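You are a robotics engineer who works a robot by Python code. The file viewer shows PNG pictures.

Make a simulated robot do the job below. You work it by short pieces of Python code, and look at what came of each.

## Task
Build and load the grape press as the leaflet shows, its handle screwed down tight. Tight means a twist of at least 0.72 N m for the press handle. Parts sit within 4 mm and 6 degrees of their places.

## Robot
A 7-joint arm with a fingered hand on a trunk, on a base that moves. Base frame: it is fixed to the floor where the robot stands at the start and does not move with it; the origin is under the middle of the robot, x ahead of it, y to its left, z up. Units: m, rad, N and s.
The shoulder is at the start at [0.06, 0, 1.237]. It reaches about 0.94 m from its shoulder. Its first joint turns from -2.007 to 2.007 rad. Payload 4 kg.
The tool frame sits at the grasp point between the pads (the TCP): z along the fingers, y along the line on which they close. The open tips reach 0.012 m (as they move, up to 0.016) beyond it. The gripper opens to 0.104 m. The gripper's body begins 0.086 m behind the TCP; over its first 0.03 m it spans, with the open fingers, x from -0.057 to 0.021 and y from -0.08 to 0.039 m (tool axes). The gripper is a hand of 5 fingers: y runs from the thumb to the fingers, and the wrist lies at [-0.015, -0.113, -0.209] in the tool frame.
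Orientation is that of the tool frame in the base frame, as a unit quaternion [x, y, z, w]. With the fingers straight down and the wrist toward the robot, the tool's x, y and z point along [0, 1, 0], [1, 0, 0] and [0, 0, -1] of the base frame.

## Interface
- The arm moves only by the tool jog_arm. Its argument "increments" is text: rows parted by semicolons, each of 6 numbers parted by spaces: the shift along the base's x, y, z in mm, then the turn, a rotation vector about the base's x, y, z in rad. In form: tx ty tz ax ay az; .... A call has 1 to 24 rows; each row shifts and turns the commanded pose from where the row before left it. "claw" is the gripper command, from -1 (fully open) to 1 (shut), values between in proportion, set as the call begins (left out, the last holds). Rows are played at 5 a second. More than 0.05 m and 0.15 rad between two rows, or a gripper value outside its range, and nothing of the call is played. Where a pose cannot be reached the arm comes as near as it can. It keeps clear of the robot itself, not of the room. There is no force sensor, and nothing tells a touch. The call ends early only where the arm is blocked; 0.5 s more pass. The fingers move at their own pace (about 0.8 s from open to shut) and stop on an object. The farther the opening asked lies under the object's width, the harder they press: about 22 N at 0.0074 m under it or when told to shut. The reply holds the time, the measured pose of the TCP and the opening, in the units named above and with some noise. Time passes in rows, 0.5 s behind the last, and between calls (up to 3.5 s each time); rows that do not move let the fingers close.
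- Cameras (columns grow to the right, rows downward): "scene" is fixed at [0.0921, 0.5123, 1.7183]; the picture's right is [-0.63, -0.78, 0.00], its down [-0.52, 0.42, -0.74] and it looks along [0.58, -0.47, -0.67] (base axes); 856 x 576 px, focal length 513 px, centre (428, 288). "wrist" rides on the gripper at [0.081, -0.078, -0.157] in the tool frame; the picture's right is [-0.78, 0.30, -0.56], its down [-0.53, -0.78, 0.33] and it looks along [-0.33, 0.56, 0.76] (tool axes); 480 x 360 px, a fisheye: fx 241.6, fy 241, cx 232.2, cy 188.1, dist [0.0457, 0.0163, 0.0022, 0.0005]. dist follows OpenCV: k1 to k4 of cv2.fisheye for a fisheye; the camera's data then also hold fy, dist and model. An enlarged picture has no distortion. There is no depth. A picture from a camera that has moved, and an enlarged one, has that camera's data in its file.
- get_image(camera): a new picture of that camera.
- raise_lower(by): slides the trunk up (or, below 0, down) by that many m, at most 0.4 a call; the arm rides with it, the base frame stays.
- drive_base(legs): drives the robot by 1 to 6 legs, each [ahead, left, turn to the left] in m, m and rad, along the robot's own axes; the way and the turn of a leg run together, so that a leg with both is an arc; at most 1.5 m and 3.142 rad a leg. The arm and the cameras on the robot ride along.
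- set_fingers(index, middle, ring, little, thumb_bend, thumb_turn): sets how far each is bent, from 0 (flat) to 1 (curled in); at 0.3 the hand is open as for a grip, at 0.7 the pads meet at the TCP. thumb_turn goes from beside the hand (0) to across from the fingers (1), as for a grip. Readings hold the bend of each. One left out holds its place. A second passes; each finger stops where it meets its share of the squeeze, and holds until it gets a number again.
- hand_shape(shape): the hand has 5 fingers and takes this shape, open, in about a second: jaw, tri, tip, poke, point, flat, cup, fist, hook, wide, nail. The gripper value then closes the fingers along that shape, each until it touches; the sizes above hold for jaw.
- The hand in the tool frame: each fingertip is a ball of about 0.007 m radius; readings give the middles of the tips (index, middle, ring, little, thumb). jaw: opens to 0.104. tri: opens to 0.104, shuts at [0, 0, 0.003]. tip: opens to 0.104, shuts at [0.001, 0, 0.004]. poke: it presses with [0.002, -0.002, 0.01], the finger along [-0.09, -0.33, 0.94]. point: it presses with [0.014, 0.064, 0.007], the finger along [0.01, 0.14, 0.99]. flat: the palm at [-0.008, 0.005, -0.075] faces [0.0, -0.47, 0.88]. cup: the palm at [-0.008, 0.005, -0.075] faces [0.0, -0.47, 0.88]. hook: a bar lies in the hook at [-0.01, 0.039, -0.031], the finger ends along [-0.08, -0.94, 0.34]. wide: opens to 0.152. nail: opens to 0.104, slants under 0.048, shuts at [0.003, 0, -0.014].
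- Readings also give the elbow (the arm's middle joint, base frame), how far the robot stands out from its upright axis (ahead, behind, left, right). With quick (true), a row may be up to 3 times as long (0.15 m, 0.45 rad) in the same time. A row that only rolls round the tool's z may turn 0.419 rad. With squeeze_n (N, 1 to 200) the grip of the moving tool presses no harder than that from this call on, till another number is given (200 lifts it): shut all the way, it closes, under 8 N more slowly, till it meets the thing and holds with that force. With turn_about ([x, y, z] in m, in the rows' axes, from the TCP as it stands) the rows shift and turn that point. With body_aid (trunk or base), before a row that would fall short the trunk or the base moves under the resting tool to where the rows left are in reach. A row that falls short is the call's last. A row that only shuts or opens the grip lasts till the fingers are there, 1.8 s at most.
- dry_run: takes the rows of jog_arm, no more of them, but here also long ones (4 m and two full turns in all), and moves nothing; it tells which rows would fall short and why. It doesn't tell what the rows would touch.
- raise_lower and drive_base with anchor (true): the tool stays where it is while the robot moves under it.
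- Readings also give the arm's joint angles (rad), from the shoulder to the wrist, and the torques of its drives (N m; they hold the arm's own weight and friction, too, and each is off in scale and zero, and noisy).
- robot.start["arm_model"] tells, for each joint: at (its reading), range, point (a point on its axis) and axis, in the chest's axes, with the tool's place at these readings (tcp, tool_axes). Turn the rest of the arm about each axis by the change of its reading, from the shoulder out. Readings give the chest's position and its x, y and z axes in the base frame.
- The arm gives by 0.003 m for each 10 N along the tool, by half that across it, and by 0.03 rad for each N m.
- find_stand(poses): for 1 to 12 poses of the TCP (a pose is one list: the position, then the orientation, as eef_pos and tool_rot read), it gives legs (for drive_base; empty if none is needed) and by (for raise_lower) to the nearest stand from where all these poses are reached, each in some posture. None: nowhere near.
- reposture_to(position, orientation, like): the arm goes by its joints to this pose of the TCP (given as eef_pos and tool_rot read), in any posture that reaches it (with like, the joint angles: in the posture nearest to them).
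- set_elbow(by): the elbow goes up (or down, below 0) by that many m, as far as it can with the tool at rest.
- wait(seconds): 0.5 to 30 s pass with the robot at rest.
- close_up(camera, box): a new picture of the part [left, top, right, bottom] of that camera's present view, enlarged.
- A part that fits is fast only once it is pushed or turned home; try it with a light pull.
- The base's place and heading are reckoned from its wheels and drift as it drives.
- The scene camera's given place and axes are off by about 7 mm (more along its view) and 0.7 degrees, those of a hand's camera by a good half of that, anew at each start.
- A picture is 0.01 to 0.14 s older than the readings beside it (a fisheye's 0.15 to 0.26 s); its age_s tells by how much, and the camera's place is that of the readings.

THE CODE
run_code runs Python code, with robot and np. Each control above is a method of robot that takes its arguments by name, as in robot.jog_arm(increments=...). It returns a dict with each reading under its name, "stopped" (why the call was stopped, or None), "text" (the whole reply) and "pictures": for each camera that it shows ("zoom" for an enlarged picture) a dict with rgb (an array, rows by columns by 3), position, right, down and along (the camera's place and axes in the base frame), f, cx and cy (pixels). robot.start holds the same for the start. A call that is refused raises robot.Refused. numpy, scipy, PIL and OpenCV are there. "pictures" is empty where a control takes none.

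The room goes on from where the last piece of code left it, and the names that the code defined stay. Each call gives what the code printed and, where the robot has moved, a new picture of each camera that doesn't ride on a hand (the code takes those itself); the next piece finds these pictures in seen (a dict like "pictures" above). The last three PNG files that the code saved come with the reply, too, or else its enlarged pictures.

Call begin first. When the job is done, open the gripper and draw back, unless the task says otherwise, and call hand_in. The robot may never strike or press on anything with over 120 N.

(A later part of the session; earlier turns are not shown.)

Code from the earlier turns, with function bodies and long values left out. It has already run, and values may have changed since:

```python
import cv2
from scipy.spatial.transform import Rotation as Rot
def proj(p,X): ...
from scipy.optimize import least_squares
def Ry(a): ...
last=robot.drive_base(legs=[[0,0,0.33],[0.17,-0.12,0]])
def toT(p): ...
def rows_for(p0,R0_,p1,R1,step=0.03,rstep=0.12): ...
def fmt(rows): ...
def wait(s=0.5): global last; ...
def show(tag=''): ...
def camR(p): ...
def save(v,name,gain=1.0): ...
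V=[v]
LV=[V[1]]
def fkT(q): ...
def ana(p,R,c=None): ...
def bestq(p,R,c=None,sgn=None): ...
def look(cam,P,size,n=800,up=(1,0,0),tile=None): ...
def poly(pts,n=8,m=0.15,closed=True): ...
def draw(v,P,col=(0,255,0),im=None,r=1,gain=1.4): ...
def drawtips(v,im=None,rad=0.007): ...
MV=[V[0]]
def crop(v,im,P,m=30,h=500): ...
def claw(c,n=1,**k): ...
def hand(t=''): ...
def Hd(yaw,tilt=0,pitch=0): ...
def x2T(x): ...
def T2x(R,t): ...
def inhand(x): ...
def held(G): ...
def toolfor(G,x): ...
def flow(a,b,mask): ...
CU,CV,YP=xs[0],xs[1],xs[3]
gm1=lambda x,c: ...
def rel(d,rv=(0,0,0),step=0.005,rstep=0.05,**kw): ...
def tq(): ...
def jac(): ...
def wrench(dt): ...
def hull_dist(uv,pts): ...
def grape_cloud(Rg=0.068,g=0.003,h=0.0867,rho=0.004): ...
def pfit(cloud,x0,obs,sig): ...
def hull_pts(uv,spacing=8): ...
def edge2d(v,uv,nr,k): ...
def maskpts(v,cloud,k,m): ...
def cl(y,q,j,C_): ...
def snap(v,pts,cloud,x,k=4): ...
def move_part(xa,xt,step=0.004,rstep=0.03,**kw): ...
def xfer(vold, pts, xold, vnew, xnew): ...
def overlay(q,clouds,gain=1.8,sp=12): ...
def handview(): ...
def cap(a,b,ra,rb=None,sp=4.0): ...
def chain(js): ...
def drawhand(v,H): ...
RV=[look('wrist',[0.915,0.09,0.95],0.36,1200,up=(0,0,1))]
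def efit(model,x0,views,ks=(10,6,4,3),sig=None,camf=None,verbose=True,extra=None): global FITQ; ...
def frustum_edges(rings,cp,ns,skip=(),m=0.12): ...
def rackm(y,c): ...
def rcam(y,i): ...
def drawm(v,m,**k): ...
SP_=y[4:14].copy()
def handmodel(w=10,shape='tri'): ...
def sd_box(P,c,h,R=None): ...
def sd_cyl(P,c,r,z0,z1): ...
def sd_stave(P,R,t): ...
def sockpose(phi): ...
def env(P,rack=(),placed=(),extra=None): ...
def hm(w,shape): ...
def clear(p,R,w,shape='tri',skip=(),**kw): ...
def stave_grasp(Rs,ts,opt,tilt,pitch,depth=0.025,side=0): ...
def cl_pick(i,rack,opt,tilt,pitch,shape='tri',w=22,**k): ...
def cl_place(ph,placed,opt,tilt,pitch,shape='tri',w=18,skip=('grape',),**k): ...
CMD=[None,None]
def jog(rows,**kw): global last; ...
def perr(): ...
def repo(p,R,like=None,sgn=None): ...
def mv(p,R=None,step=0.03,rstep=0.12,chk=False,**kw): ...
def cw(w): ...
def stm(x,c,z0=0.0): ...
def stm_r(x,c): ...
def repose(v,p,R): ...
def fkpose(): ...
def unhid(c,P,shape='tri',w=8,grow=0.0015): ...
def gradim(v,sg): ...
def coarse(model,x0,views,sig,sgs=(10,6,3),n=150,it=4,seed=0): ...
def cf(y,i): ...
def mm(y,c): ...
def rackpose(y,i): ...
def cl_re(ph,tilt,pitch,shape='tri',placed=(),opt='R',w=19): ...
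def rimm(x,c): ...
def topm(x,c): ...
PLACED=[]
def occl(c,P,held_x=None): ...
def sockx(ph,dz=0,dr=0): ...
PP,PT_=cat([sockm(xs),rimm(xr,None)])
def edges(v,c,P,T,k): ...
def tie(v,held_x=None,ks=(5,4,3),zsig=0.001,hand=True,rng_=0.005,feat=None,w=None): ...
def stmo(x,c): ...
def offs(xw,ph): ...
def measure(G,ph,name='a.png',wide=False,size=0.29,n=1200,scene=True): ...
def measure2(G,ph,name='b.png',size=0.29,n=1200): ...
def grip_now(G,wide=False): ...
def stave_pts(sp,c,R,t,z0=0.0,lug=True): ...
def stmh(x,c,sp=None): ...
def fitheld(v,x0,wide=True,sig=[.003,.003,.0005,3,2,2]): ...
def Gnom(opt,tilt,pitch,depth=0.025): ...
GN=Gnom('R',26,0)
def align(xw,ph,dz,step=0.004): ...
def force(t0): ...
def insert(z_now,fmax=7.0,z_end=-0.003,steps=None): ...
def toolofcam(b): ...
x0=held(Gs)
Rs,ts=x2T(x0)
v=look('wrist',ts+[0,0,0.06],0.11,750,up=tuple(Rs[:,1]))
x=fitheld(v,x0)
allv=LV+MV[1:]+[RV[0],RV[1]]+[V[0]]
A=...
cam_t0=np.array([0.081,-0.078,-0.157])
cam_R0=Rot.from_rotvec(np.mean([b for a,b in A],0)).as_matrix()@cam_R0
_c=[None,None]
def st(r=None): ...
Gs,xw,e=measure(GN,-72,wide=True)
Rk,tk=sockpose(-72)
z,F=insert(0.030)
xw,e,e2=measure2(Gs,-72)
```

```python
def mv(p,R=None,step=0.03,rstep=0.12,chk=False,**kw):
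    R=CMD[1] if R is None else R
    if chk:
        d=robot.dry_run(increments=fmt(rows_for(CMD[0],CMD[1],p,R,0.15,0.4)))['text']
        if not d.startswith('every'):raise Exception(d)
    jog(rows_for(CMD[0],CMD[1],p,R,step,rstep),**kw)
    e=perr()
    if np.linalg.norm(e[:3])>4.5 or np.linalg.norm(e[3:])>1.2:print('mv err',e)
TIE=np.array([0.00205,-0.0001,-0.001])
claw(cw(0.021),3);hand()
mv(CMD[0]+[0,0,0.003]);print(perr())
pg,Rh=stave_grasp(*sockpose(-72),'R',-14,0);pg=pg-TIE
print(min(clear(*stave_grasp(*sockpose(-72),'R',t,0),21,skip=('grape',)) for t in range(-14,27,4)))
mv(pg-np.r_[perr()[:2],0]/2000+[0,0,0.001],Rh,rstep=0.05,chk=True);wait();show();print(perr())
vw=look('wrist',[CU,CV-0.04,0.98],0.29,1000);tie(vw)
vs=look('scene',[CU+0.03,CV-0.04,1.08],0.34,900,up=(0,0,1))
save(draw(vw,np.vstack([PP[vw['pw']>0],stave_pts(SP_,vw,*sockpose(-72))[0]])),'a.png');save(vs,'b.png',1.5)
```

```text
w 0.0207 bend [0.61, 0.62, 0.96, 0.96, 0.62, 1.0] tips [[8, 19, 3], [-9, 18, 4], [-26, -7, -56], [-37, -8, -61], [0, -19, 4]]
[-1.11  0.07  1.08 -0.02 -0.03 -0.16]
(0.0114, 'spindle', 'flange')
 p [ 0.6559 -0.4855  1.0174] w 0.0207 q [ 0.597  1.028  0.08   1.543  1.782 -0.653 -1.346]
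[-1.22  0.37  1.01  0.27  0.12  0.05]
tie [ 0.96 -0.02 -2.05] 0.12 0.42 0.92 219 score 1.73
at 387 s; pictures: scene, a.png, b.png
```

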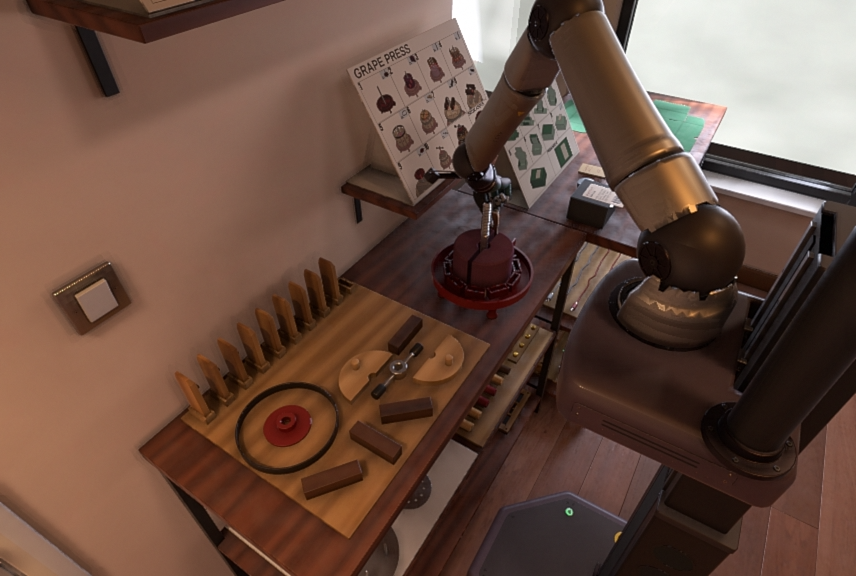

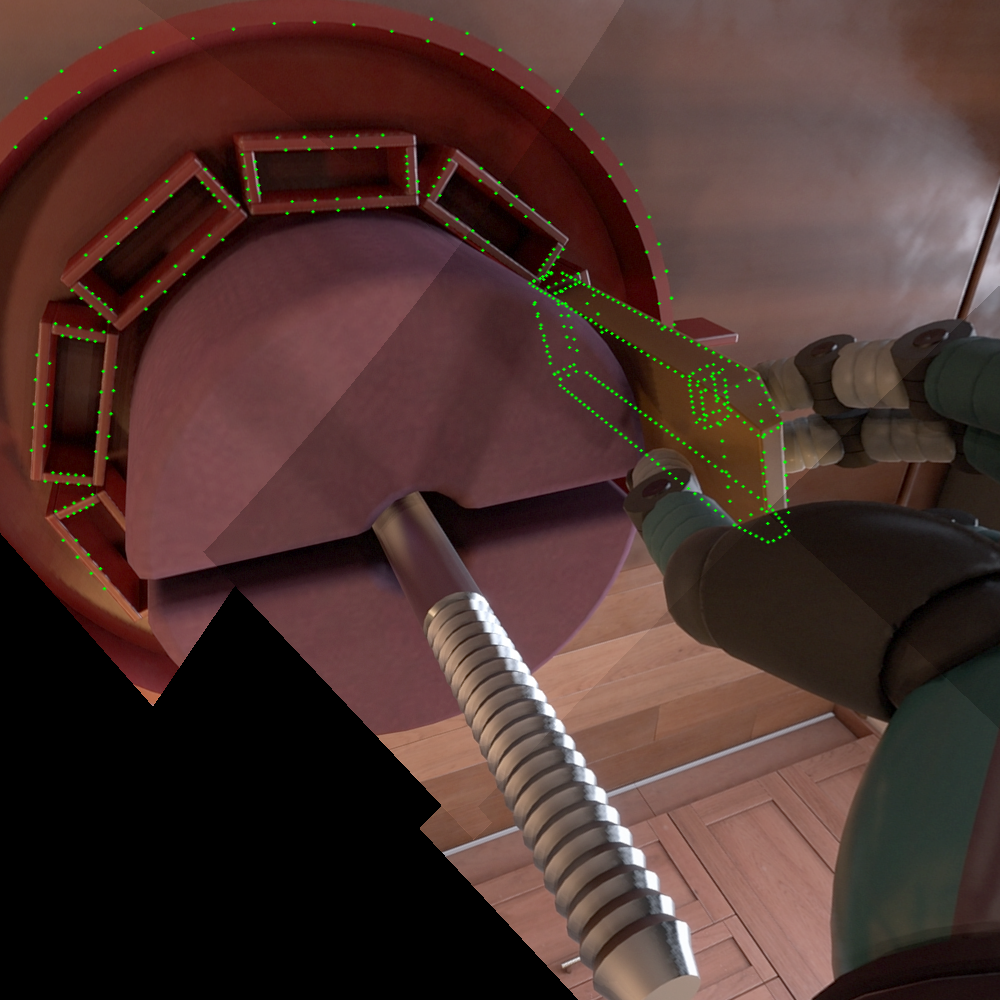

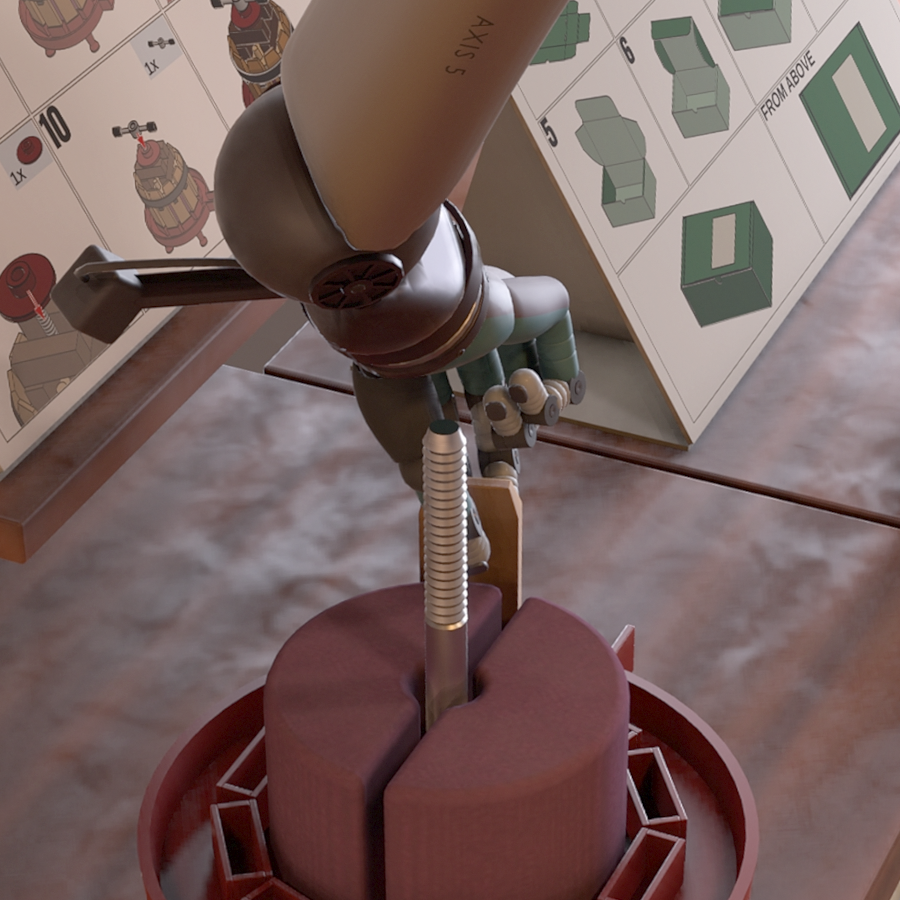

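```python
STS=np.vstack([cap((0,yy,4),(0,yy,120),5.8,sp=6) for yy in(-14.5,0,14.5)])/1000
def pathclear(poses,G=None,w=8,shape='tri',skip=('grape',),spheres=None,hskip=('pan','table'),**kw):
    kw.setdefault('placed',PLACED);kw.setdefault('rack',RACK);best=(1,)
    spheres=STS if spheres is None else spheres
    for k,((pa,Ra),(pb,Rb)) in enumerate(zip(poses[:-1],poses[1:])):
        rv=Rot.from_matrix(Rb@Ra.T).as_rotvec();n=int(max(np.linalg.norm(np.array(pb)-pa)/0.008,np.linalg.norm(rv)/0.05))+1
        for s in np.linspace(0,1,n+1):
            p=np.array(pa)*(1-s)+np.array(pb)*s;R=Rot.from_rotvec(rv*s).as_matrix()@Ra
            best=min(best,clear(p,R,w,shape,skip=skip,**kw)+(k,round(s,2)))
            if G is not None:
                for nm,d in env(p+(spheres[:,:3]@G[0].T+G[1])@R.T,**kw).items():
                    if nm not in hskip:best=min(best,(round(float((d-spheres[:,3]).min()),4),nm,'part',k,round(s,2)))
    return best
RACK=list(range(9))
GN=Gnom('R',-14,0)
for dr in(0,-0.005):print([(dz,clear(*toolfor(GN,sockx(36,dz,dr)),8,skip=('grape',))) for dz in(0,0.02,0.035,0.05,0.065,0.08,0.1,0.15)])
mv(CMD[0]+[0,0,-0.001]);t0=tq();claw(1,3);hand();print(force(t0))
t0=tq()
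for dz in(0.004,0.008,0.014):mv(CMD[0]+[0,0,dz],step=0.003);print(force(t0))
mv(CMD[0]+[0,0,0.06],step=0.012);wait()
Gs,xw,e=measure(GN,-72,wide=True)
```

```text
[(0, (0.007, 'leaflet', 'rest')), (0.02, (0.0068, 'shelf', 'rest')), (0.035, (0.0069, 'shelf', 'rest')), (0.05, (0.0087, 'shelf', 'middle')), (0.065, (0.0124, 'shelf', 'middle')), (0.08, (0.0181, 'shelf', 'middle')), (0.1, (0.0277, 'shelf', 'middle')), (0.15, (0.0644, 'shelf', 'middle'))]
[(0, (0.0097, 'leaflet', 'rest')), (0.02, (0.0109, 'shelf', 'rest')), (0.035, (0.011, 'shelf', 'rest')), (0.05, (0.0128, 'shelf', 'middle')), (0.065, (0.0161, 'shelf', 'middle')), (0.08, (0.0219, 'shelf', 'middle')), (0.1, (0.0308, 'shelf', 'middle')), (0.15, (0.0666, 'shelf', 'middle'))]
 w 0.0051 bend [0.67, 0.68, 1.0, 1.0, 0.67, 1.0] tips [[9, 10, 5], [-9, 9, 4], [-25, -6, -63], [-36, -8, -69], [0, -11, 3]]
[ 0.9525 -1.0933 -1.4331]
[ 0.421  -0.8786 -1.9074]
[ 0.1783 -0.5185 -0.0346]
[-0.2421 -0.106  -0.2589]
tie [ 1.5  -1.29 -1.57] 0.16 0.4 0.92 290 score 1.79
held fit 0.6 0.82 119 G [ 23.2  -1.6 101.3] off socket (r,t,z, rot) [-3.19 -3.56 86.25 -1.38  0.96  1.3 ]
at 394 s; pictures: scene, a.png
```

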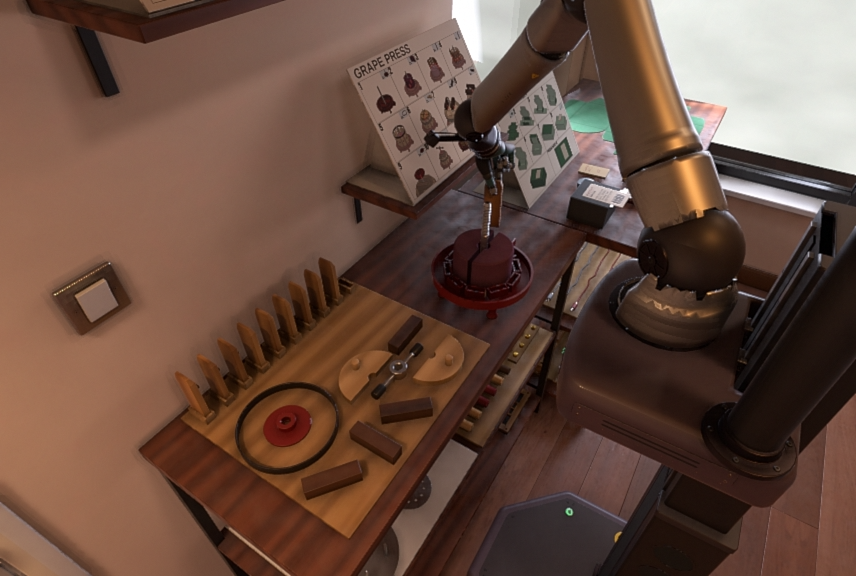

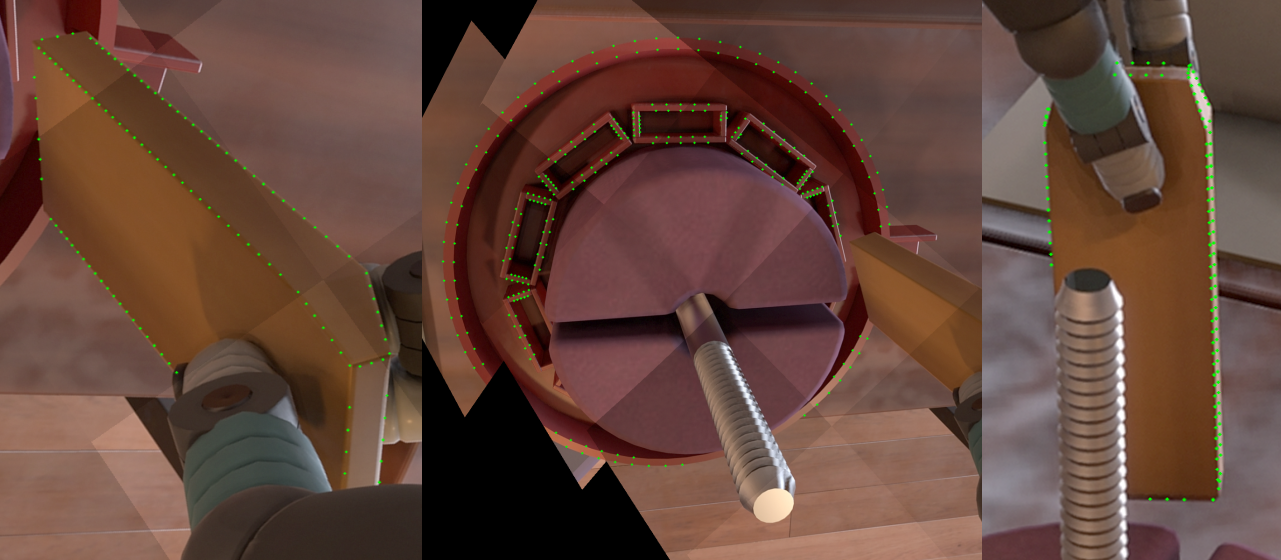

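```python
def stview(x0):
    Rs,ts=x2T(x0);p,R=st();cp=p+R@cam_t0
    d=[ts-cp,ts+Rs@[0,0,0.126]-cp];d=[a/np.linalg.norm(a) for a in d];m=d[0]+d[1];m/=np.linalg.norm(m)
    ang=np.arccos(d[0]@d[1])+0.36
    return look('wrist',cp+m*0.2,0.2*2*np.tan(ang/2),int(min(1100,1450*2*np.tan(ang/2))),up=tuple(Rs[:,1]))
def measure(G,ph,name='a.png',size=0.29,n=1200,scene=True,low=False):
    x0=held(G);Rs,ts=x2T(x0)
    vw=look('wrist',0.25*ts+0.75*np.array([CU,CV,0.93]),size,n);v=stview(x0)
    if low:
        v['uh']=v['oc']=None;x=efit(stmo,x0,[v],ks=(10,6,4,3),sig=[.0003,.0003,.0001,1,.15,.15],verbose=False)
    else:x=fitheld(v,x0)
    q=FITQ;G2=inhand(x)
    tie(vw,x);p,R=vw['tool'];xw=T2x(R@G2[0],p+R@G2[1]);e=offs(xw,ph);global TIE;TIE=p-st()[0]
    print('held fit',*q,'dG',((G2[1]-G[1])*1000).round(1),'off (r,t,z, rot)',e.round(2),'perr',perr()[:3])
    ims=[crop(v,drawm(v,stmo(x,v)),stmh(x,v)[0],40,480),cv2.resize(draw(vw,PP[vw['pw']>0],r=2),(480,480),interpolation=cv2.INTER_AREA)]
    if scene:
        vs=look('scene',ts+[0,0,0.05],0.18,700,up=(0,0,1));ims.append(crop(vs,drawm(vs,stmo(xw,vs)),stmh(xw,vs)[0],60,480))
    save(np.hstack(ims),name);return G2,xw,e
def follow(poses,G=None,steps=0.025,minc=0.004,**kw):
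    c=pathclear([tuple(CMD)]+poses,G,**kw);print('clear',c)
    if c[0]<minc:raise Exception('too tight')
    rows=[];a=tuple(CMD)
    for b in poses:rows+=rows_for(*a,*b,0.15,0.4);a=b
    d=robot.dry_run(increments=fmt(rows))['text']
    if not d.startswith('every'):raise Exception(d)
    for i,b in enumerate(poses):mv(*b,step=steps[i] if isinstance(steps,(list,tuple)) else steps)
pa=(CMD[0]+[0,0,0.125],CMD[1]);pb=toolfor(Gs,sockx(36,0.215,-0.01));pc=toolfor(Gs,sockx(36,0.085,-0.001))
follow([pa,pb,pc],Gs,minc=0.001);wait();show()
Gs,xw,e=measure(Gs,36)
```

```text
clear (0.0047, 'grape', 'part', 0, np.float64(0.0))
Traceback (most recent call last):
  File "code83", line 29, in <module>
    follow([pa,pb,pc],Gs,minc=0.001);wait();show()
    ~~~~~~^^^^^^^^^^^^^^^^^^^^^^^^^^
  File "code83", line 26, in follow
    if not d.startswith('every'):raise Exception(d)
                                 ^^^^^^^^^^^^^^^^^^
Exception: would fall short: row 5, 6, 7 (row 5: joint 7 at its end (1 is at the shoulder); short by 0.008 m and 0.105 rad; another posture of the arm reaches the last pose; with body_aid the robot looks for a place from which the rows are in reach)
fingertips at the last pose, as now bent (base frame): [[0.776, -0.101, 1.093], [0.789, -0.11, 1.098], [0.781, -0.124, 1.168], [0.788, -0.131, 1.175], [0.77, -0.122, 1.096]]
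at 394 s; pictures: scene
```

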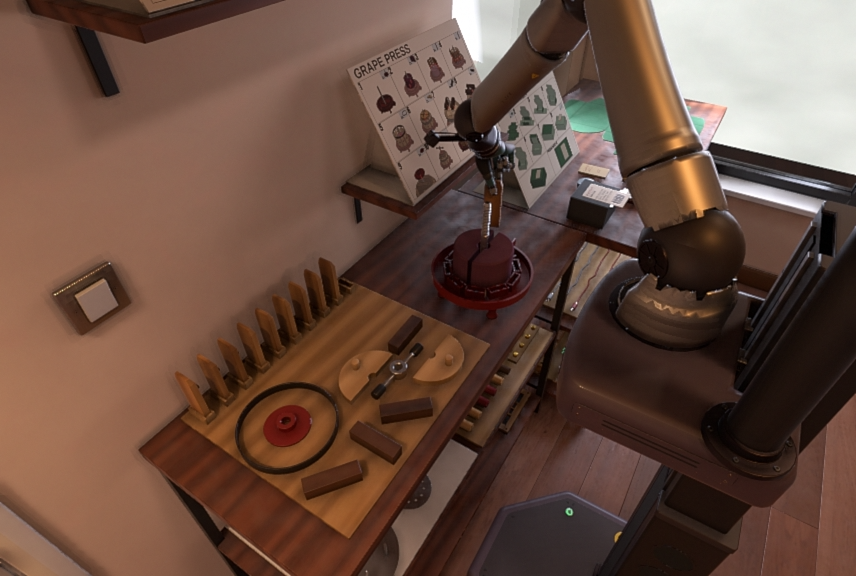

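```python
def jpath(q1,n=14):
    q0_=np.array(last['joint angles']);return [fkT(q0_*(1-s)+np.array(q1)*s)[:2] for s in np.linspace(0,1,n)]
def repo2(p,R,G=None,sgn=None,like=None,minc=0.03,**kw):
    like=bestq(p,R,sgn=sgn) if like is None else like
    c=pathclear(jpath(like),G,**kw);print('repo clear',c,like)
    if c[0]<minc:raise Exception('too tight')
    repo(p,R,like=like)
print(bestq(*toolfor(Gs,sockx(36,0)),sgn=1),bestq(*toolfor(Gs,sockx(36,0)),sgn=-1))
follow([pa,(np.array([0.60,-0.42,1.29]),CMD[1])],Gs,minc=0.001)
repo2(np.array([0.61,-0.33,1.29]),pb[1],Gs,sgn=1)
follow([pb,pc],Gs,minc=0.001);wait();show()
Gs,xw,e=measure(Gs,36)
```

```text
[ 0.6795  0.9825  0.      1.684   1.4925  0.5626 -2.6953] [ 0.6795  0.9825  0.      1.684  -1.6491 -0.5626  0.4463]
clear (0.0047, 'grape', 'part', 0, np.float64(0.0))
repo clear (0.0736, 'spindle', 'part', 0, np.float64(0.0)) [ 0.768   0.1862  0.      1.9338  0.8415  0.8506 -1.9502]
Traceback (most recent call last):
  File "code84", line 11, in <module>
    repo2(np.array([0.61,-0.33,1.29]),pb[1],Gs,sgn=1)
    ~~~~~^^^^^^^^^^^^^^^^^^^^^^^^^^^^^^^^^^^^^^^^^^^^
  File "code84", line 8, in repo2
    repo(p,R,like=like)
    ~~~~^^^^^^^^^^^^^^^
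  File "code63", line 16, in repo
    _repo(p,R,like,sgn);CMD[:]=[np.array(p,float),R.copy()]
    ~~~~~^^^^^^^^^^^^^^
  File "code15", line 40, in repo
    last=robot.reposture_to(position=[float(x) for x in TB@np.array(p)],orientation=[float(x) for x in Rot.from_matrix(TB@R).as_quat()],like=[float(x) for x in like])
Refused: it found no way there; nothing moved
at 397 s; pictures: scene
```

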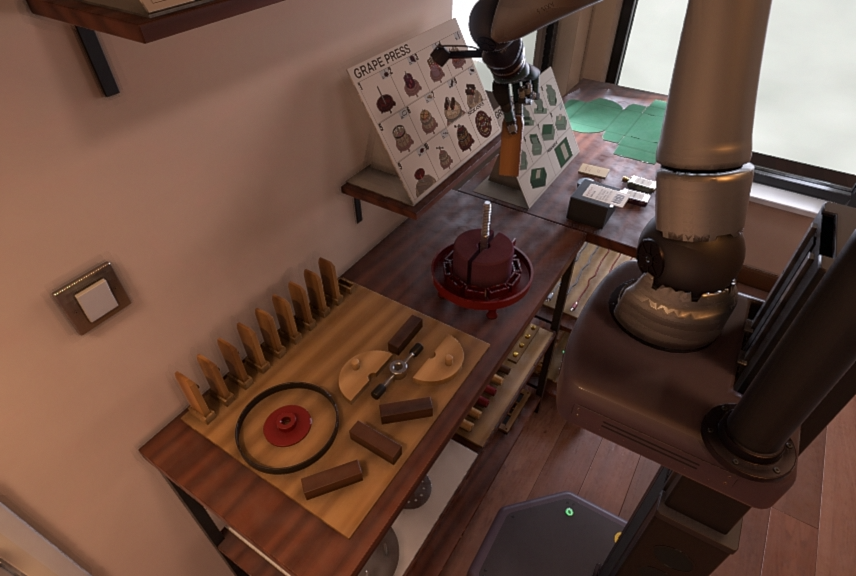

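```python
show();like=bestq(np.array([0.61,-0.33,1.29]),pb[1],sgn=1);print(np.array([p for p,R in jpath(like,7)]))
like2=bestq(np.array([0.61,-0.33,1.29]),pb[1],sgn=-1);print(like2,np.array([p for p,R in jpath(like2,7)]))
for yaw in(-60,-45,-30,-15,0,20,36):print(yaw,[np.round(x[2],2) for x in ana([0.61,-0.38,1.29],Hd(yaw,-14)) if x[0]==0])
```

```text
p [ 0.597  -0.4196  1.2908] w 0.0037 q [ 0.747  0.309  0.33   1.792  2.224 -0.96  -1.878]
[[ 0.5965 -0.4192  1.2899]
 [ 0.6404 -0.4559  1.3133]
 [ 0.6774 -0.4631  1.3341]
 [ 0.6994 -0.4449  1.3423]
 [ 0.6984 -0.4099  1.3341]
 [ 0.669  -0.3686  1.3134]
 [ 0.6104 -0.3299  1.2901]]
[ 0.768   0.1862  0.      1.9338 -2.3001 -0.8506  1.1914] [[ 0.5965 -0.4192  1.2899]
 [ 0.6179 -0.5261  1.3927]
 [ 0.6811 -0.5362  1.502 ]
 [ 0.7485 -0.4625  1.5447]
 [ 0.7714 -0.3657  1.494 ]
 [ 0.7216 -0.3114  1.3861]
 [ 0.6104 -0.3299  1.29  ]]
-60 [array([ 0.4 ,  0.23, -0.  ,  1.88, -0.82,  0.79,  1.1 ]), array([ 0.4 ,  0.23, -0.  ,  1.88,  2.32, -0.79, -2.04])]
-45 [array([ 0.46,  0.17,  0.  ,  1.95, -0.77,  0.58,  0.82]), array([ 0.46,  0.17,  0.  ,  1.95,  2.38, -0.58, -2.32])]
-30 [array([ 0.54,  0.13,  0.  ,  2.  , -0.52,  0.4 ,  0.33]), array([ 0.54,  0.13,  0.  ,  2.  ,  2.62, -0.4 , -2.81])]
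-15 [array([ 0.63,  0.12,  0.  ,  2.01,  0.08,  0.33, -0.5 ])]
0 [array([ 0.71,  0.14,  0.  ,  1.99,  0.6 ,  0.44, -1.26]), array([ 0.71,  0.14,  0.  ,  1.99, -2.54, -0.44,  1.88])]
20 [array([ 0.81,  0.2 ,  0.  ,  1.91,  0.81,  0.7 , -1.78]), array([ 0.81,  0.2 ,  0.  ,  1.91, -2.33, -0.7 ,  1.36])]
36 [array([ 0.85,  0.27, -0.  ,  1.82,  0.82,  0.92, -2.03]), array([ 0.85,  0.27, -0.  ,  1.82, -2.32, -0.92,  1.12])]
at 397 s; pictures: none, as the robot has not moved
```

```python
follow([(np.array([0.60,-0.38,1.29]),Hd(-35,-8,-8))],Gs);show()
def tryrepo(cands,G=None,**kw):
    for p,R,sg in cands:
        try:repo2(np.array(p),R,G,sgn=sg,**kw);return True
        except robot.Refused as ex:print('refused',ex)
    return False
ok=tryrepo([([0.60,-0.38,1.28],Hd(-10,-8,-8),1),([0.60,-0.38,1.25],Hd(10,-8,0),1),([0.60,-0.38,1.28],Hd(-35,-8,-8),1)],Gs);print(ok)
```

```text
clear (0.0728, 'spindle', 'part', 0, np.float64(0.13))
mv err [-2.65  3.35  1.66  0.2   0.3   0.17]
 p [ 0.5973 -0.3766  1.2917] w 0.0045 q [ 0.967  0.063  0.391  2.129  2.426 -0.223 -2.522]
repo clear (0.0627, 'spindle', 'part', 11, np.float64(1.0)) [-0.2398  0.2661 -1.1374  2.0933  1.36    0.5786 -1.7437]
refused it found no way there; nothing moved
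repo clear (0.0416, 'spindle', 'part', 12, np.float64(0.67)) [ 0.8181  0.2665  0.      1.9635  0.8785  0.6054 -1.6919]
refused it found no way there; nothing moved
repo clear (0.0167, 'spindle', 'part', 7, np.float64(1.0)) [-0.6683  0.4775 -1.4955  2.13    1.3033  0.3791 -1.162 ]
Traceback (most recent call last):
  File "code86", line 8, in <module>
    ok=tryrepo([([0.60,-0.38,1.28],Hd(-10,-8,-8),1),([0.60,-0.38,1.25],Hd(10,-8,0),1),([0.60,-0.38,1.28],Hd(-35,-8,-8),1)],Gs);print(ok)
  File "code86", line 5, in tryrepo
    try:repo2(np.array(p),R,G,sgn=sg,**kw);return True
        ~~~~~^^^^^^^^^^^^^^^^^^^^^^^^^^^^^
  File "code84", line 7, in repo2
    if c[0]<minc:raise Exception('too tight')
                 ^^^^^^^^^^^^^^^^^^^^^^^^^^^^
Exception: too tight
at 399 s; pictures: scene
```

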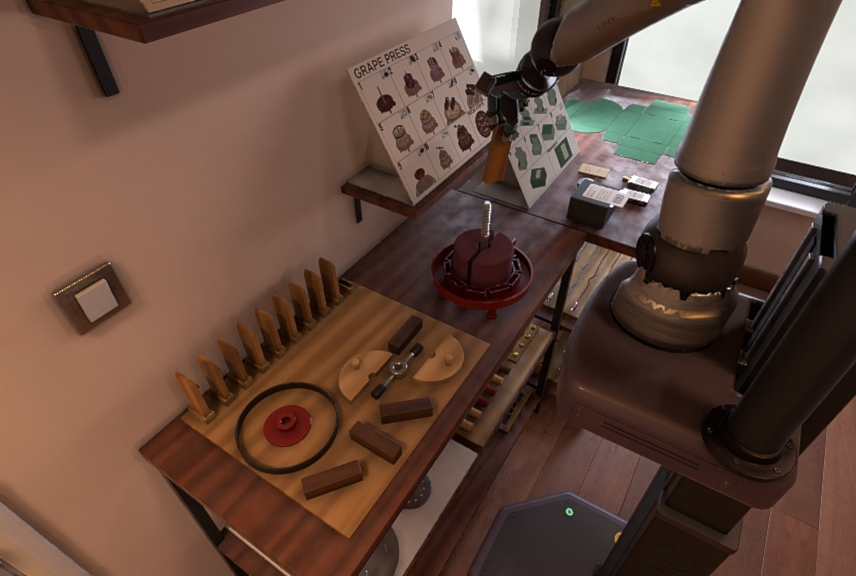

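```python
def jfollow(qs,G=None,minc=0.025,**kw):
    """jog along the tool path of a joint path"""
    qa=np.array(last['joint angles']);poses=[];p0,R0_,_=fkT(qa);dp=CMD[0]-p0
    for qb in qs:
        n=int(np.abs(np.array(qb)-qa).max()/0.11)+1
        poses+=[(fkT(qa+(qb-qa)*s)[0]+dp,fkT(qa+(qb-qa)*s)[1]) for s in np.linspace(0,1,n+1)[1:]];qa=np.array(qb)
    c=pathclear([tuple(CMD)]+poses,G,**kw);print('clear',c,len(poses))
    if c[0]<minc:raise Exception('too tight')
    rows=[];a=tuple(CMD)
    for b in poses:rows+=rows_for(*a,*b,0.045,0.14);a=b
    for i in range(0,len(rows),24):
        d=robot.dry_run(increments=fmt(rows[i:i+24]))['text']
        if not d.startswith('every'):raise Exception(d)
        jog(rows[i:i+24]);show()
qa=np.array(last['joint angles']);qb=qa.copy();qb[5]=0.35;qb[4]=2.2;qb[6]=-2.4
qc=bestq(np.array([0.61,-0.35,1.29]),pb[1],sgn=1);print(qc)
jfollow([qb,qc],Gs);print(perr())
```

```text
[ 0.8049  0.2298  0.      1.8837  0.8358  0.8787 -1.9709]
clear (0.0751, 'spindle', 'part', 0, np.float64(0.0)) 19
 p [ 0.6114 -0.3504  1.2895] w 0.005 q [ 1.082  0.239  0.312  1.885  0.754  0.833 -1.913]
[-2.86  3.42  0.2   0.16  0.12 -0.15]
at 403 s; pictures: scene
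```

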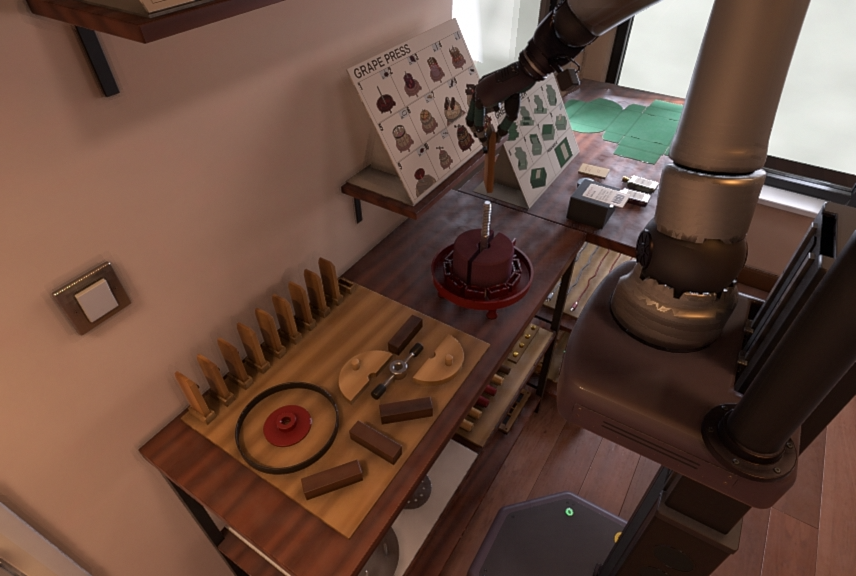

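```python
def sync():CMD[:]=st()
wait();sync()
follow([pb,pc],Gs,minc=0.001);wait();show()
Gs,xw,e=measure(Gs,36)
```

```text
clear (0.005, 'grape', 'part', 1, np.float64(1.0))
 p [ 0.6998 -0.3608  1.0989] w 0.004 q [ 1.023  0.827  0.45   1.735  0.792  0.384 -2.14 ]
tie [ 0.69 -0.13 -0.73] 0.0 0.38 0.94 280 score 1.82
held fit 0.27 0.95 113 dG [ 6.7 -7.2 -9.2] off (r,t,z, rot) [-8.16  7.47 91.16  1.62  1.44  3.55] perr [-0.02 -0.37 -0.56]
at 407 s; pictures: scene, a.png
```

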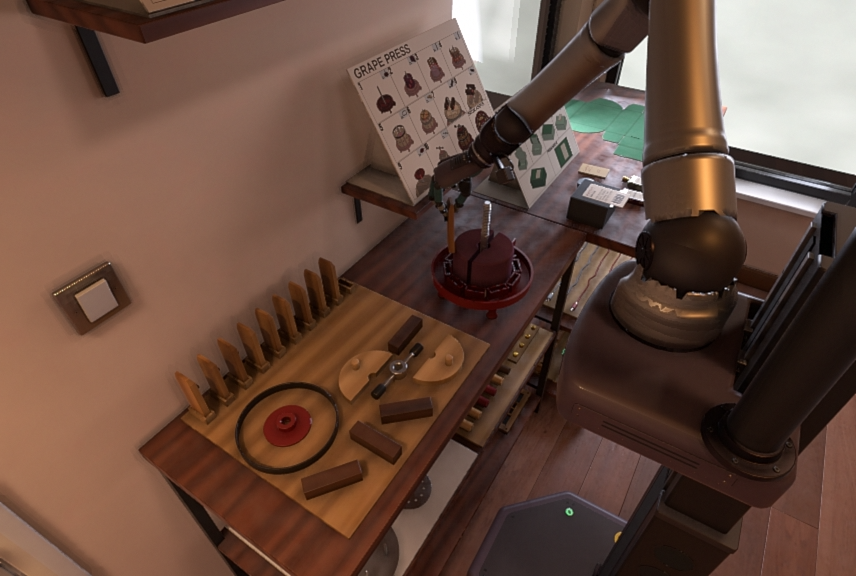

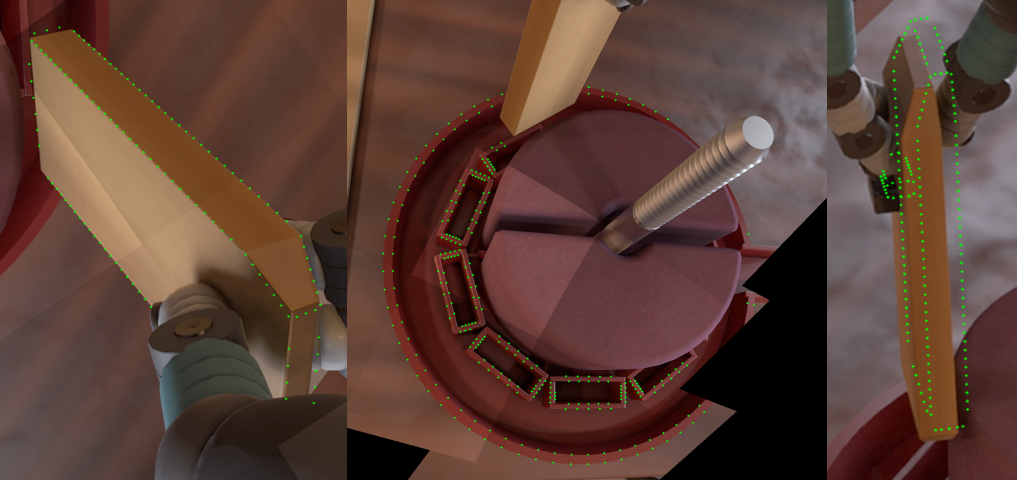

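```python
def efit(model,x0,views,ks=(10,6,4,3),sig=None,camf=None,verbose=True,xp=None):
    x=np.array(x0,float);xp=x.copy() if xp is None else np.array(xp,float)
    camf=camf or (lambda x,i:views[i])
    for k in ks:
        E=[]
        for i,v in enumerate(views):
            c=camf(x,i);m=model(x,c);tg,nr,w=edges(v,c,m[0],m[1],k)
            if len(m)>2:w=w*m[2]
            E.append((tg,nr,w))
        cs=max(1,k/4)
        def raw(x):
            r=[]
            for i,(tg,nr,w) in enumerate(E):
                c=camf(x,i);r.append(((proj(c,model(x,c)[0])-tg)*nr).sum(1)[w>0])
            return np.concatenate(r)
        ww=np.concatenate([w[w>0] for _,_,w in E])
        def f(x):
            r=raw(x);r=np.sign(r)*cs*np.sqrt(np.log1p((r/cs)**2))*ww
            return r if sig is None else np.r_[r,(x-xp)/np.array(sig)]
        s=least_squares(f,x,x_scale='jac',max_nfev=25);x=s.x
    r=np.abs(raw(x));global FITQ
    FITQ=(float(np.round(np.median(r),2)),float(np.round(np.mean(r<1.5),2)),len(r))
    if verbose:print('fit med px, inl, n',*FITQ)
    return x
PZ=np.array([0,0,0.101])
def y2x(y):x=np.array(y[:6],float);x[:3]=x[:3]-x2T(x)[0]@PZ;return x
def x2y(x):y=np.array(x,float);y[:3]=y[:3]+x2T(x)[0]@PZ;return y
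def apply_tie(v,vw):
    p0,R0_=vw['tool0'];p1,R1=vw['tool'];dR=R1@R0_.T;p,R=v['tool']
    return repose(v,p1+dR@(p-p0),dR@R)
def fitjoint(views,x0,xnom,sp_free=False,csig=[.003,.003,.001,3,2,2],seeds=2):
    best=None
    def cf(y,i):
        if views[i]['cam']=='wrist':return views[i]
        c=dict(views[i]);c['position']=c['position']+y[6]*c['right']+y[7]*c['down'];return c
    def mm(y,c):
        if not sp_free:return stmo(y2x(y),c)
        old=SP_.copy();SP_[[0,1,5]]=y[8:11];o=stmo(y2x(y),c);SP_[:]=old;return o
    ex=SP_[[0,1,5]] if sp_free else []
    for seed in range(seeds+1):
        for q in views:q['uh']=q['oc']=None
        x=coarse(stmo,x0,views,csig,seed=seed) if seed else x0
        for q in views:q['uh']=q['oc']=None;stmo(x,q)
        y=efit(mm,np.r_[x2y(x),0,0,ex],views,ks=(8,5,3),camf=cf,xp=np.r_[x2y(xnom),0,0,ex],sig=[.0006,.0006,.0006,3,2,2,.0002,.0002]+[.001]*len(ex),verbose=False)
        sc=FITQ[1]*FITQ[2]
        if best is None or sc>best[0]:best=(sc,y,FITQ)
    globals()['FITQ']=best[2];return y2x(best[1]),best[1][6:]
def measure(G,ph,name='a.png',size=0.29,n=1100,scene=True,seeds=2,sp_free=False):
    x0=held(G);Rs,ts=x2T(x0)
    vw=look('wrist',0.25*ts+0.75*np.array([CU,CV,0.93]),size,n);tie(vw,x0)
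    p,R=vw['tool'];global TIE,LASTV;TIE=p-st()[0];W=lambda G:T2x(R@G[0],p+R@G[1])
    views=[apply_tie(stview(x0),vw)]
    if scene:views.append(look('scene',ts+[0,0,0.06],0.18,700,up=(0,0,1)))
    xw,ex=fitjoint(views,W(G),W(GN),sp_free,seeds=seeds);Ro,t=x2T(xw);G2=(R.T@Ro,R.T@(t-p));e=offs(xw,ph);LASTV=views
    print('held fit',*FITQ,'dG',((G2[1]-G[1])*1000).round(1),'ex',(ex*1000).round(2),'off (r,t,z, rot)',e.round(2),'perr',perr()[:3])
    ims=[crop(q,drawm(q,stmo(xw,q)),stmh(xw,q)[0],40,520) for q in views]+[cv2.resize(draw(vw,PP[vw['pw']>0],r=2),(520,520),interpolation=cv2.INTER_AREA)]
    save(np.hstack(ims),name);return G2,xw,e
Gs,xw,e=measure(GN,36,sp_free=True)
```

```text
tie [ 0.69 -0.14 -0.78] -0.01 0.33 0.94 290 score 1.82
held fit 0.45 0.87 291 dG [ 3.7 -6.  -1.3] ex [-0.38 -0.3  12.31 39.27  6.72] off (r,t,z, rot) [-5.42  3.97 84.11  2.21  1.95  1.46] perr [-0.02 -0.37 -0.56]
at 407 s; pictures: a.png
```

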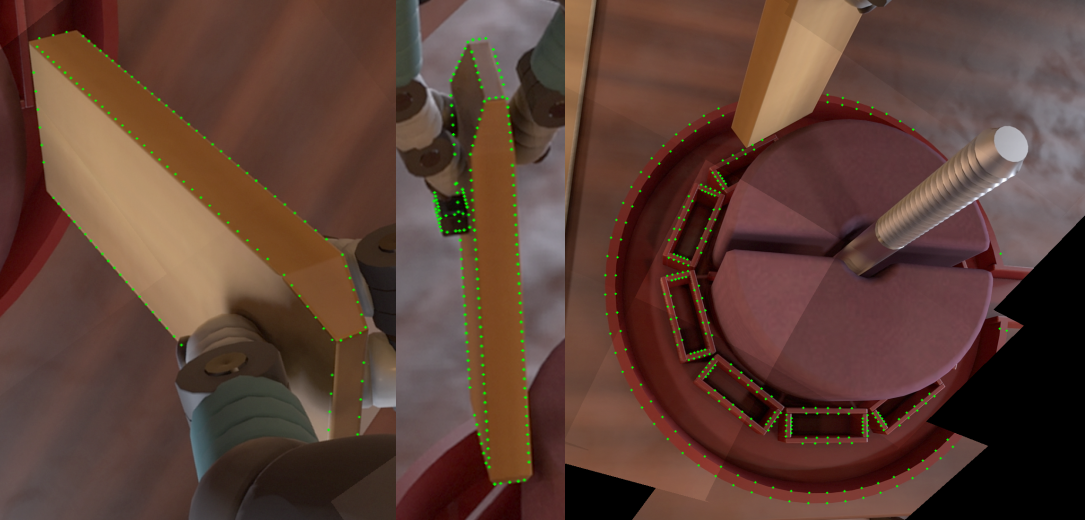

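```python
views=LASTV;p,R=views[0]['tool'];xn=T2x(R@GN[0],p+R@GN[1]);keep=SP_.copy();R_=[]
for t_ in(0.011,0.012,0.013):
    SP_[0]=t_;SP_[1]=0.040
    x,ex=fitjoint(views,xw,xn,False,seeds=4);print(t_,FITQ,offs(x,36).round(2),ex*1000);R_.append((FITQ[1],t_,x))
_,t_,x=max(R_,key=lambda a:a[0]);SP_[0]=t_
x,ex=fitjoint(views,x,xn,True,seeds=0);print(FITQ,offs(x,36).round(2),ex*1000)
old=SP_.copy();SP_[[0,1,5]]=ex[2:]
save(np.hstack([crop(q,drawm(q,stmo(x,q)),stmh(x,q)[0],40,1000) for q in views]),'a.png');SP_[:]=old
```

```text
0.011 (1.39, 0.55, 290) [-6.    3.65 84.06  2.04  2.26  2.06] [ 0.1647 -0.4086]
0.012 (0.68, 0.83, 287) [-5.53  3.84 84.27  2.31  2.16  1.84] [-0.3389 -0.5624]
0.013 (1.25, 0.53, 275) [-5.01  3.7  83.6   2.85  2.41  1.93] [-1.0267 -0.3217]
(0.46, 0.88, 289) [-5.43  3.97 84.11  2.22  1.96  1.47] [-0.3816 -0.3238 12.3053 39.2727  6.6886]
at 407 s; pictures: a.png
```

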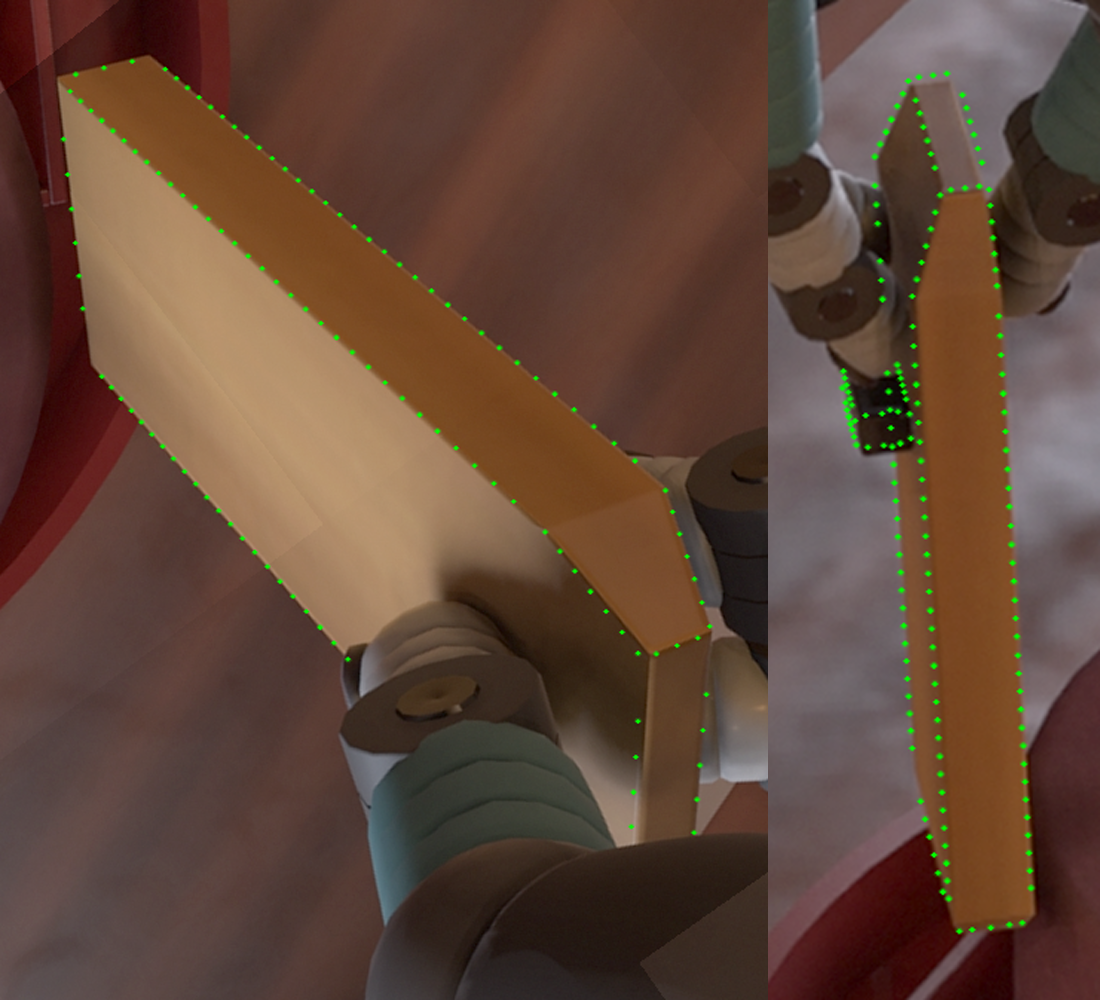

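```python
SP_[[0,1,5]]=[0.012,0.0397,0.0062]
def align(xw,ph,dz,step=0.004,dr=0,lean=0):
    p,R=CMD;Ra,ta=x2T(xw);Rb,tb=x2T(sockx(ph,dz,dr));Rb=Rb@Ry(-lean);dR=Rb@Ra.T
    arm=-(Ra@Gs[0].T)@Gs[1];mv(p+(tb+dR@arm)-(ta+arm),dR@R,step=step,rstep=0.03)
Ro,t=x2T(x);Gs=(R.T@Ro,R.T@(t-p));xw=x
print(clear(*toolfor(Gs,sockx(36,0.036)),8,skip=('grape',)),clear(*toolfor(Gs,sockx(36,0.0)),18,skip=('grape',)))
align(xw,36,0.075);wait()
Gs,xw,e=measure(Gs,36)
align(xw,36,0.036,step=0.006);wait()
Gs,xw,e=measure(Gs,36,'b.png',seeds=0)
```

```text
(0.0073, 'shelf', 'middle') (0.0084, 'leaflet', 'rest')
tie [ 2.04 -0.96 -1.01] 0.08 0.3 0.96 287 score 1.82
held fit 0.87 0.78 273 dG [-1.3  0.6  0.8] ex [-0.25 -0.25] off (r,t,z, rot) [ 0.91 -1.61 74.2  -0.21 -0.05 -0.35] perr [-0.86  0.01 -0.68]
tie [ 1.87  0.29 -0.45] 0.07 0.33 0.98 257 score 1.83
held fit 0.59 0.81 258 dG [-2.9  3.7  0.4] ex [-0.07 -0.3 ] off (r,t,z, rot) [ 3.16 -3.85 36.15 -2.   -2.25 -2.27] perr [-0.72 -1.82 -1.59]
at 411 s; pictures: scene, a.png, b.png
```

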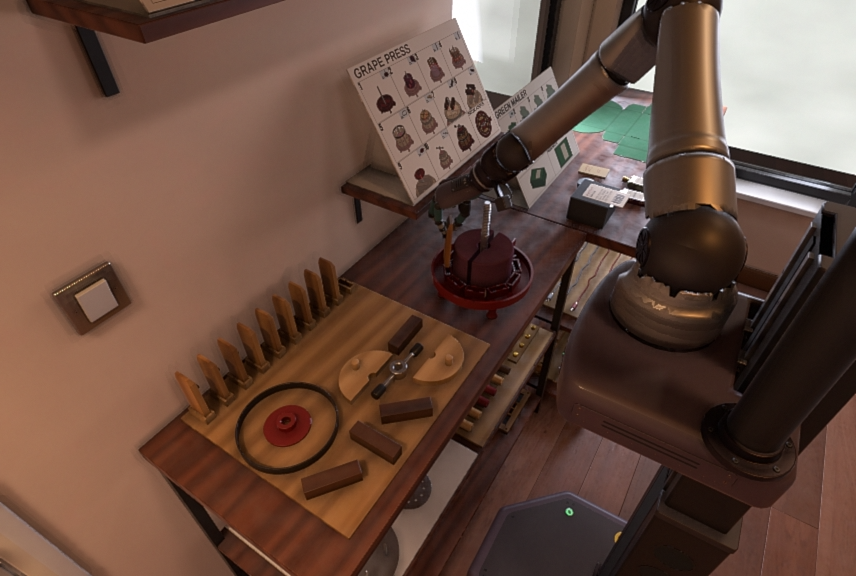

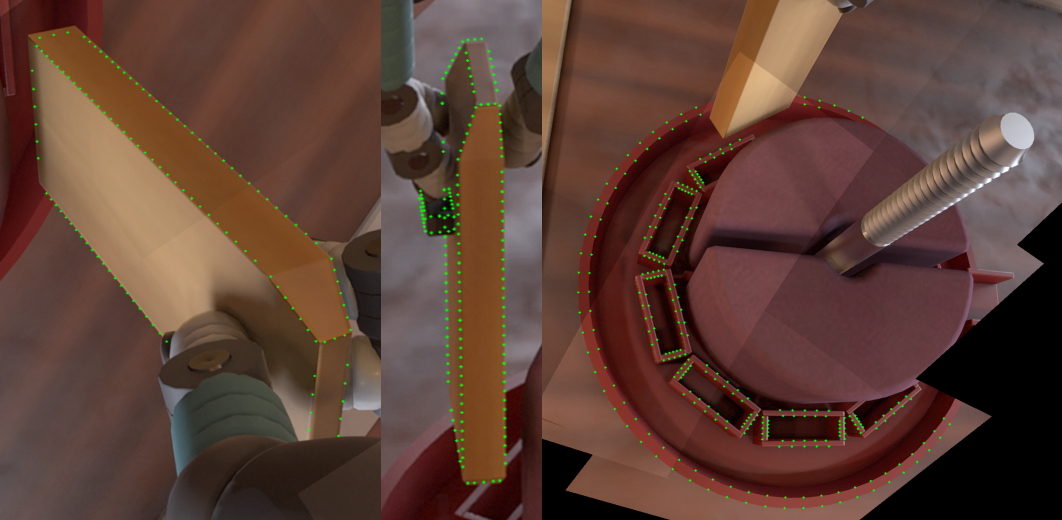

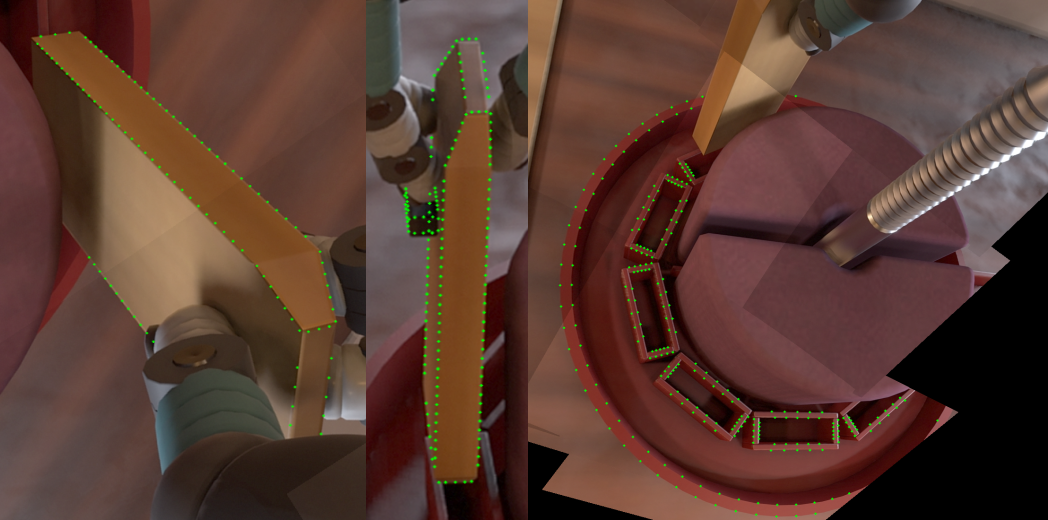

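```python
print(clear(*st(),8,skip=('grape',)));hand();print(tq())
vs=look('scene',[0.74,-0.35,1.08],0.20,800,up=(0,0,1));v=look('wrist',[0.745,-0.34,1.085],0.14,800,up=(0,0,1))
sh=poly([[0.7515,-0.308,1.1],[0.7515,-0.5,1.1],[0.7515,-0.5,1.08],[0.7515,-0.308,1.08]],30,0)[0]
save(np.hstack([draw(vs,sh,im=drawhand(vs,handmodel(8))),draw(v,sh)]),'a.png')
```

```text
(0.01, 'shelf', 'middle')
 w 0.0047 bend [0.67, 0.69, 1.0, 1.0, 0.67, 1.0] tips [[10, 9, 4], [-11, 10, 4], [-26, -3, -66], [-37, -5, -70], [0, -11, 3]]
[  0.09 -19.74   5.43  -3.73   0.28   0.14  -0.2 ]
at 411 s; pictures: a.png
```

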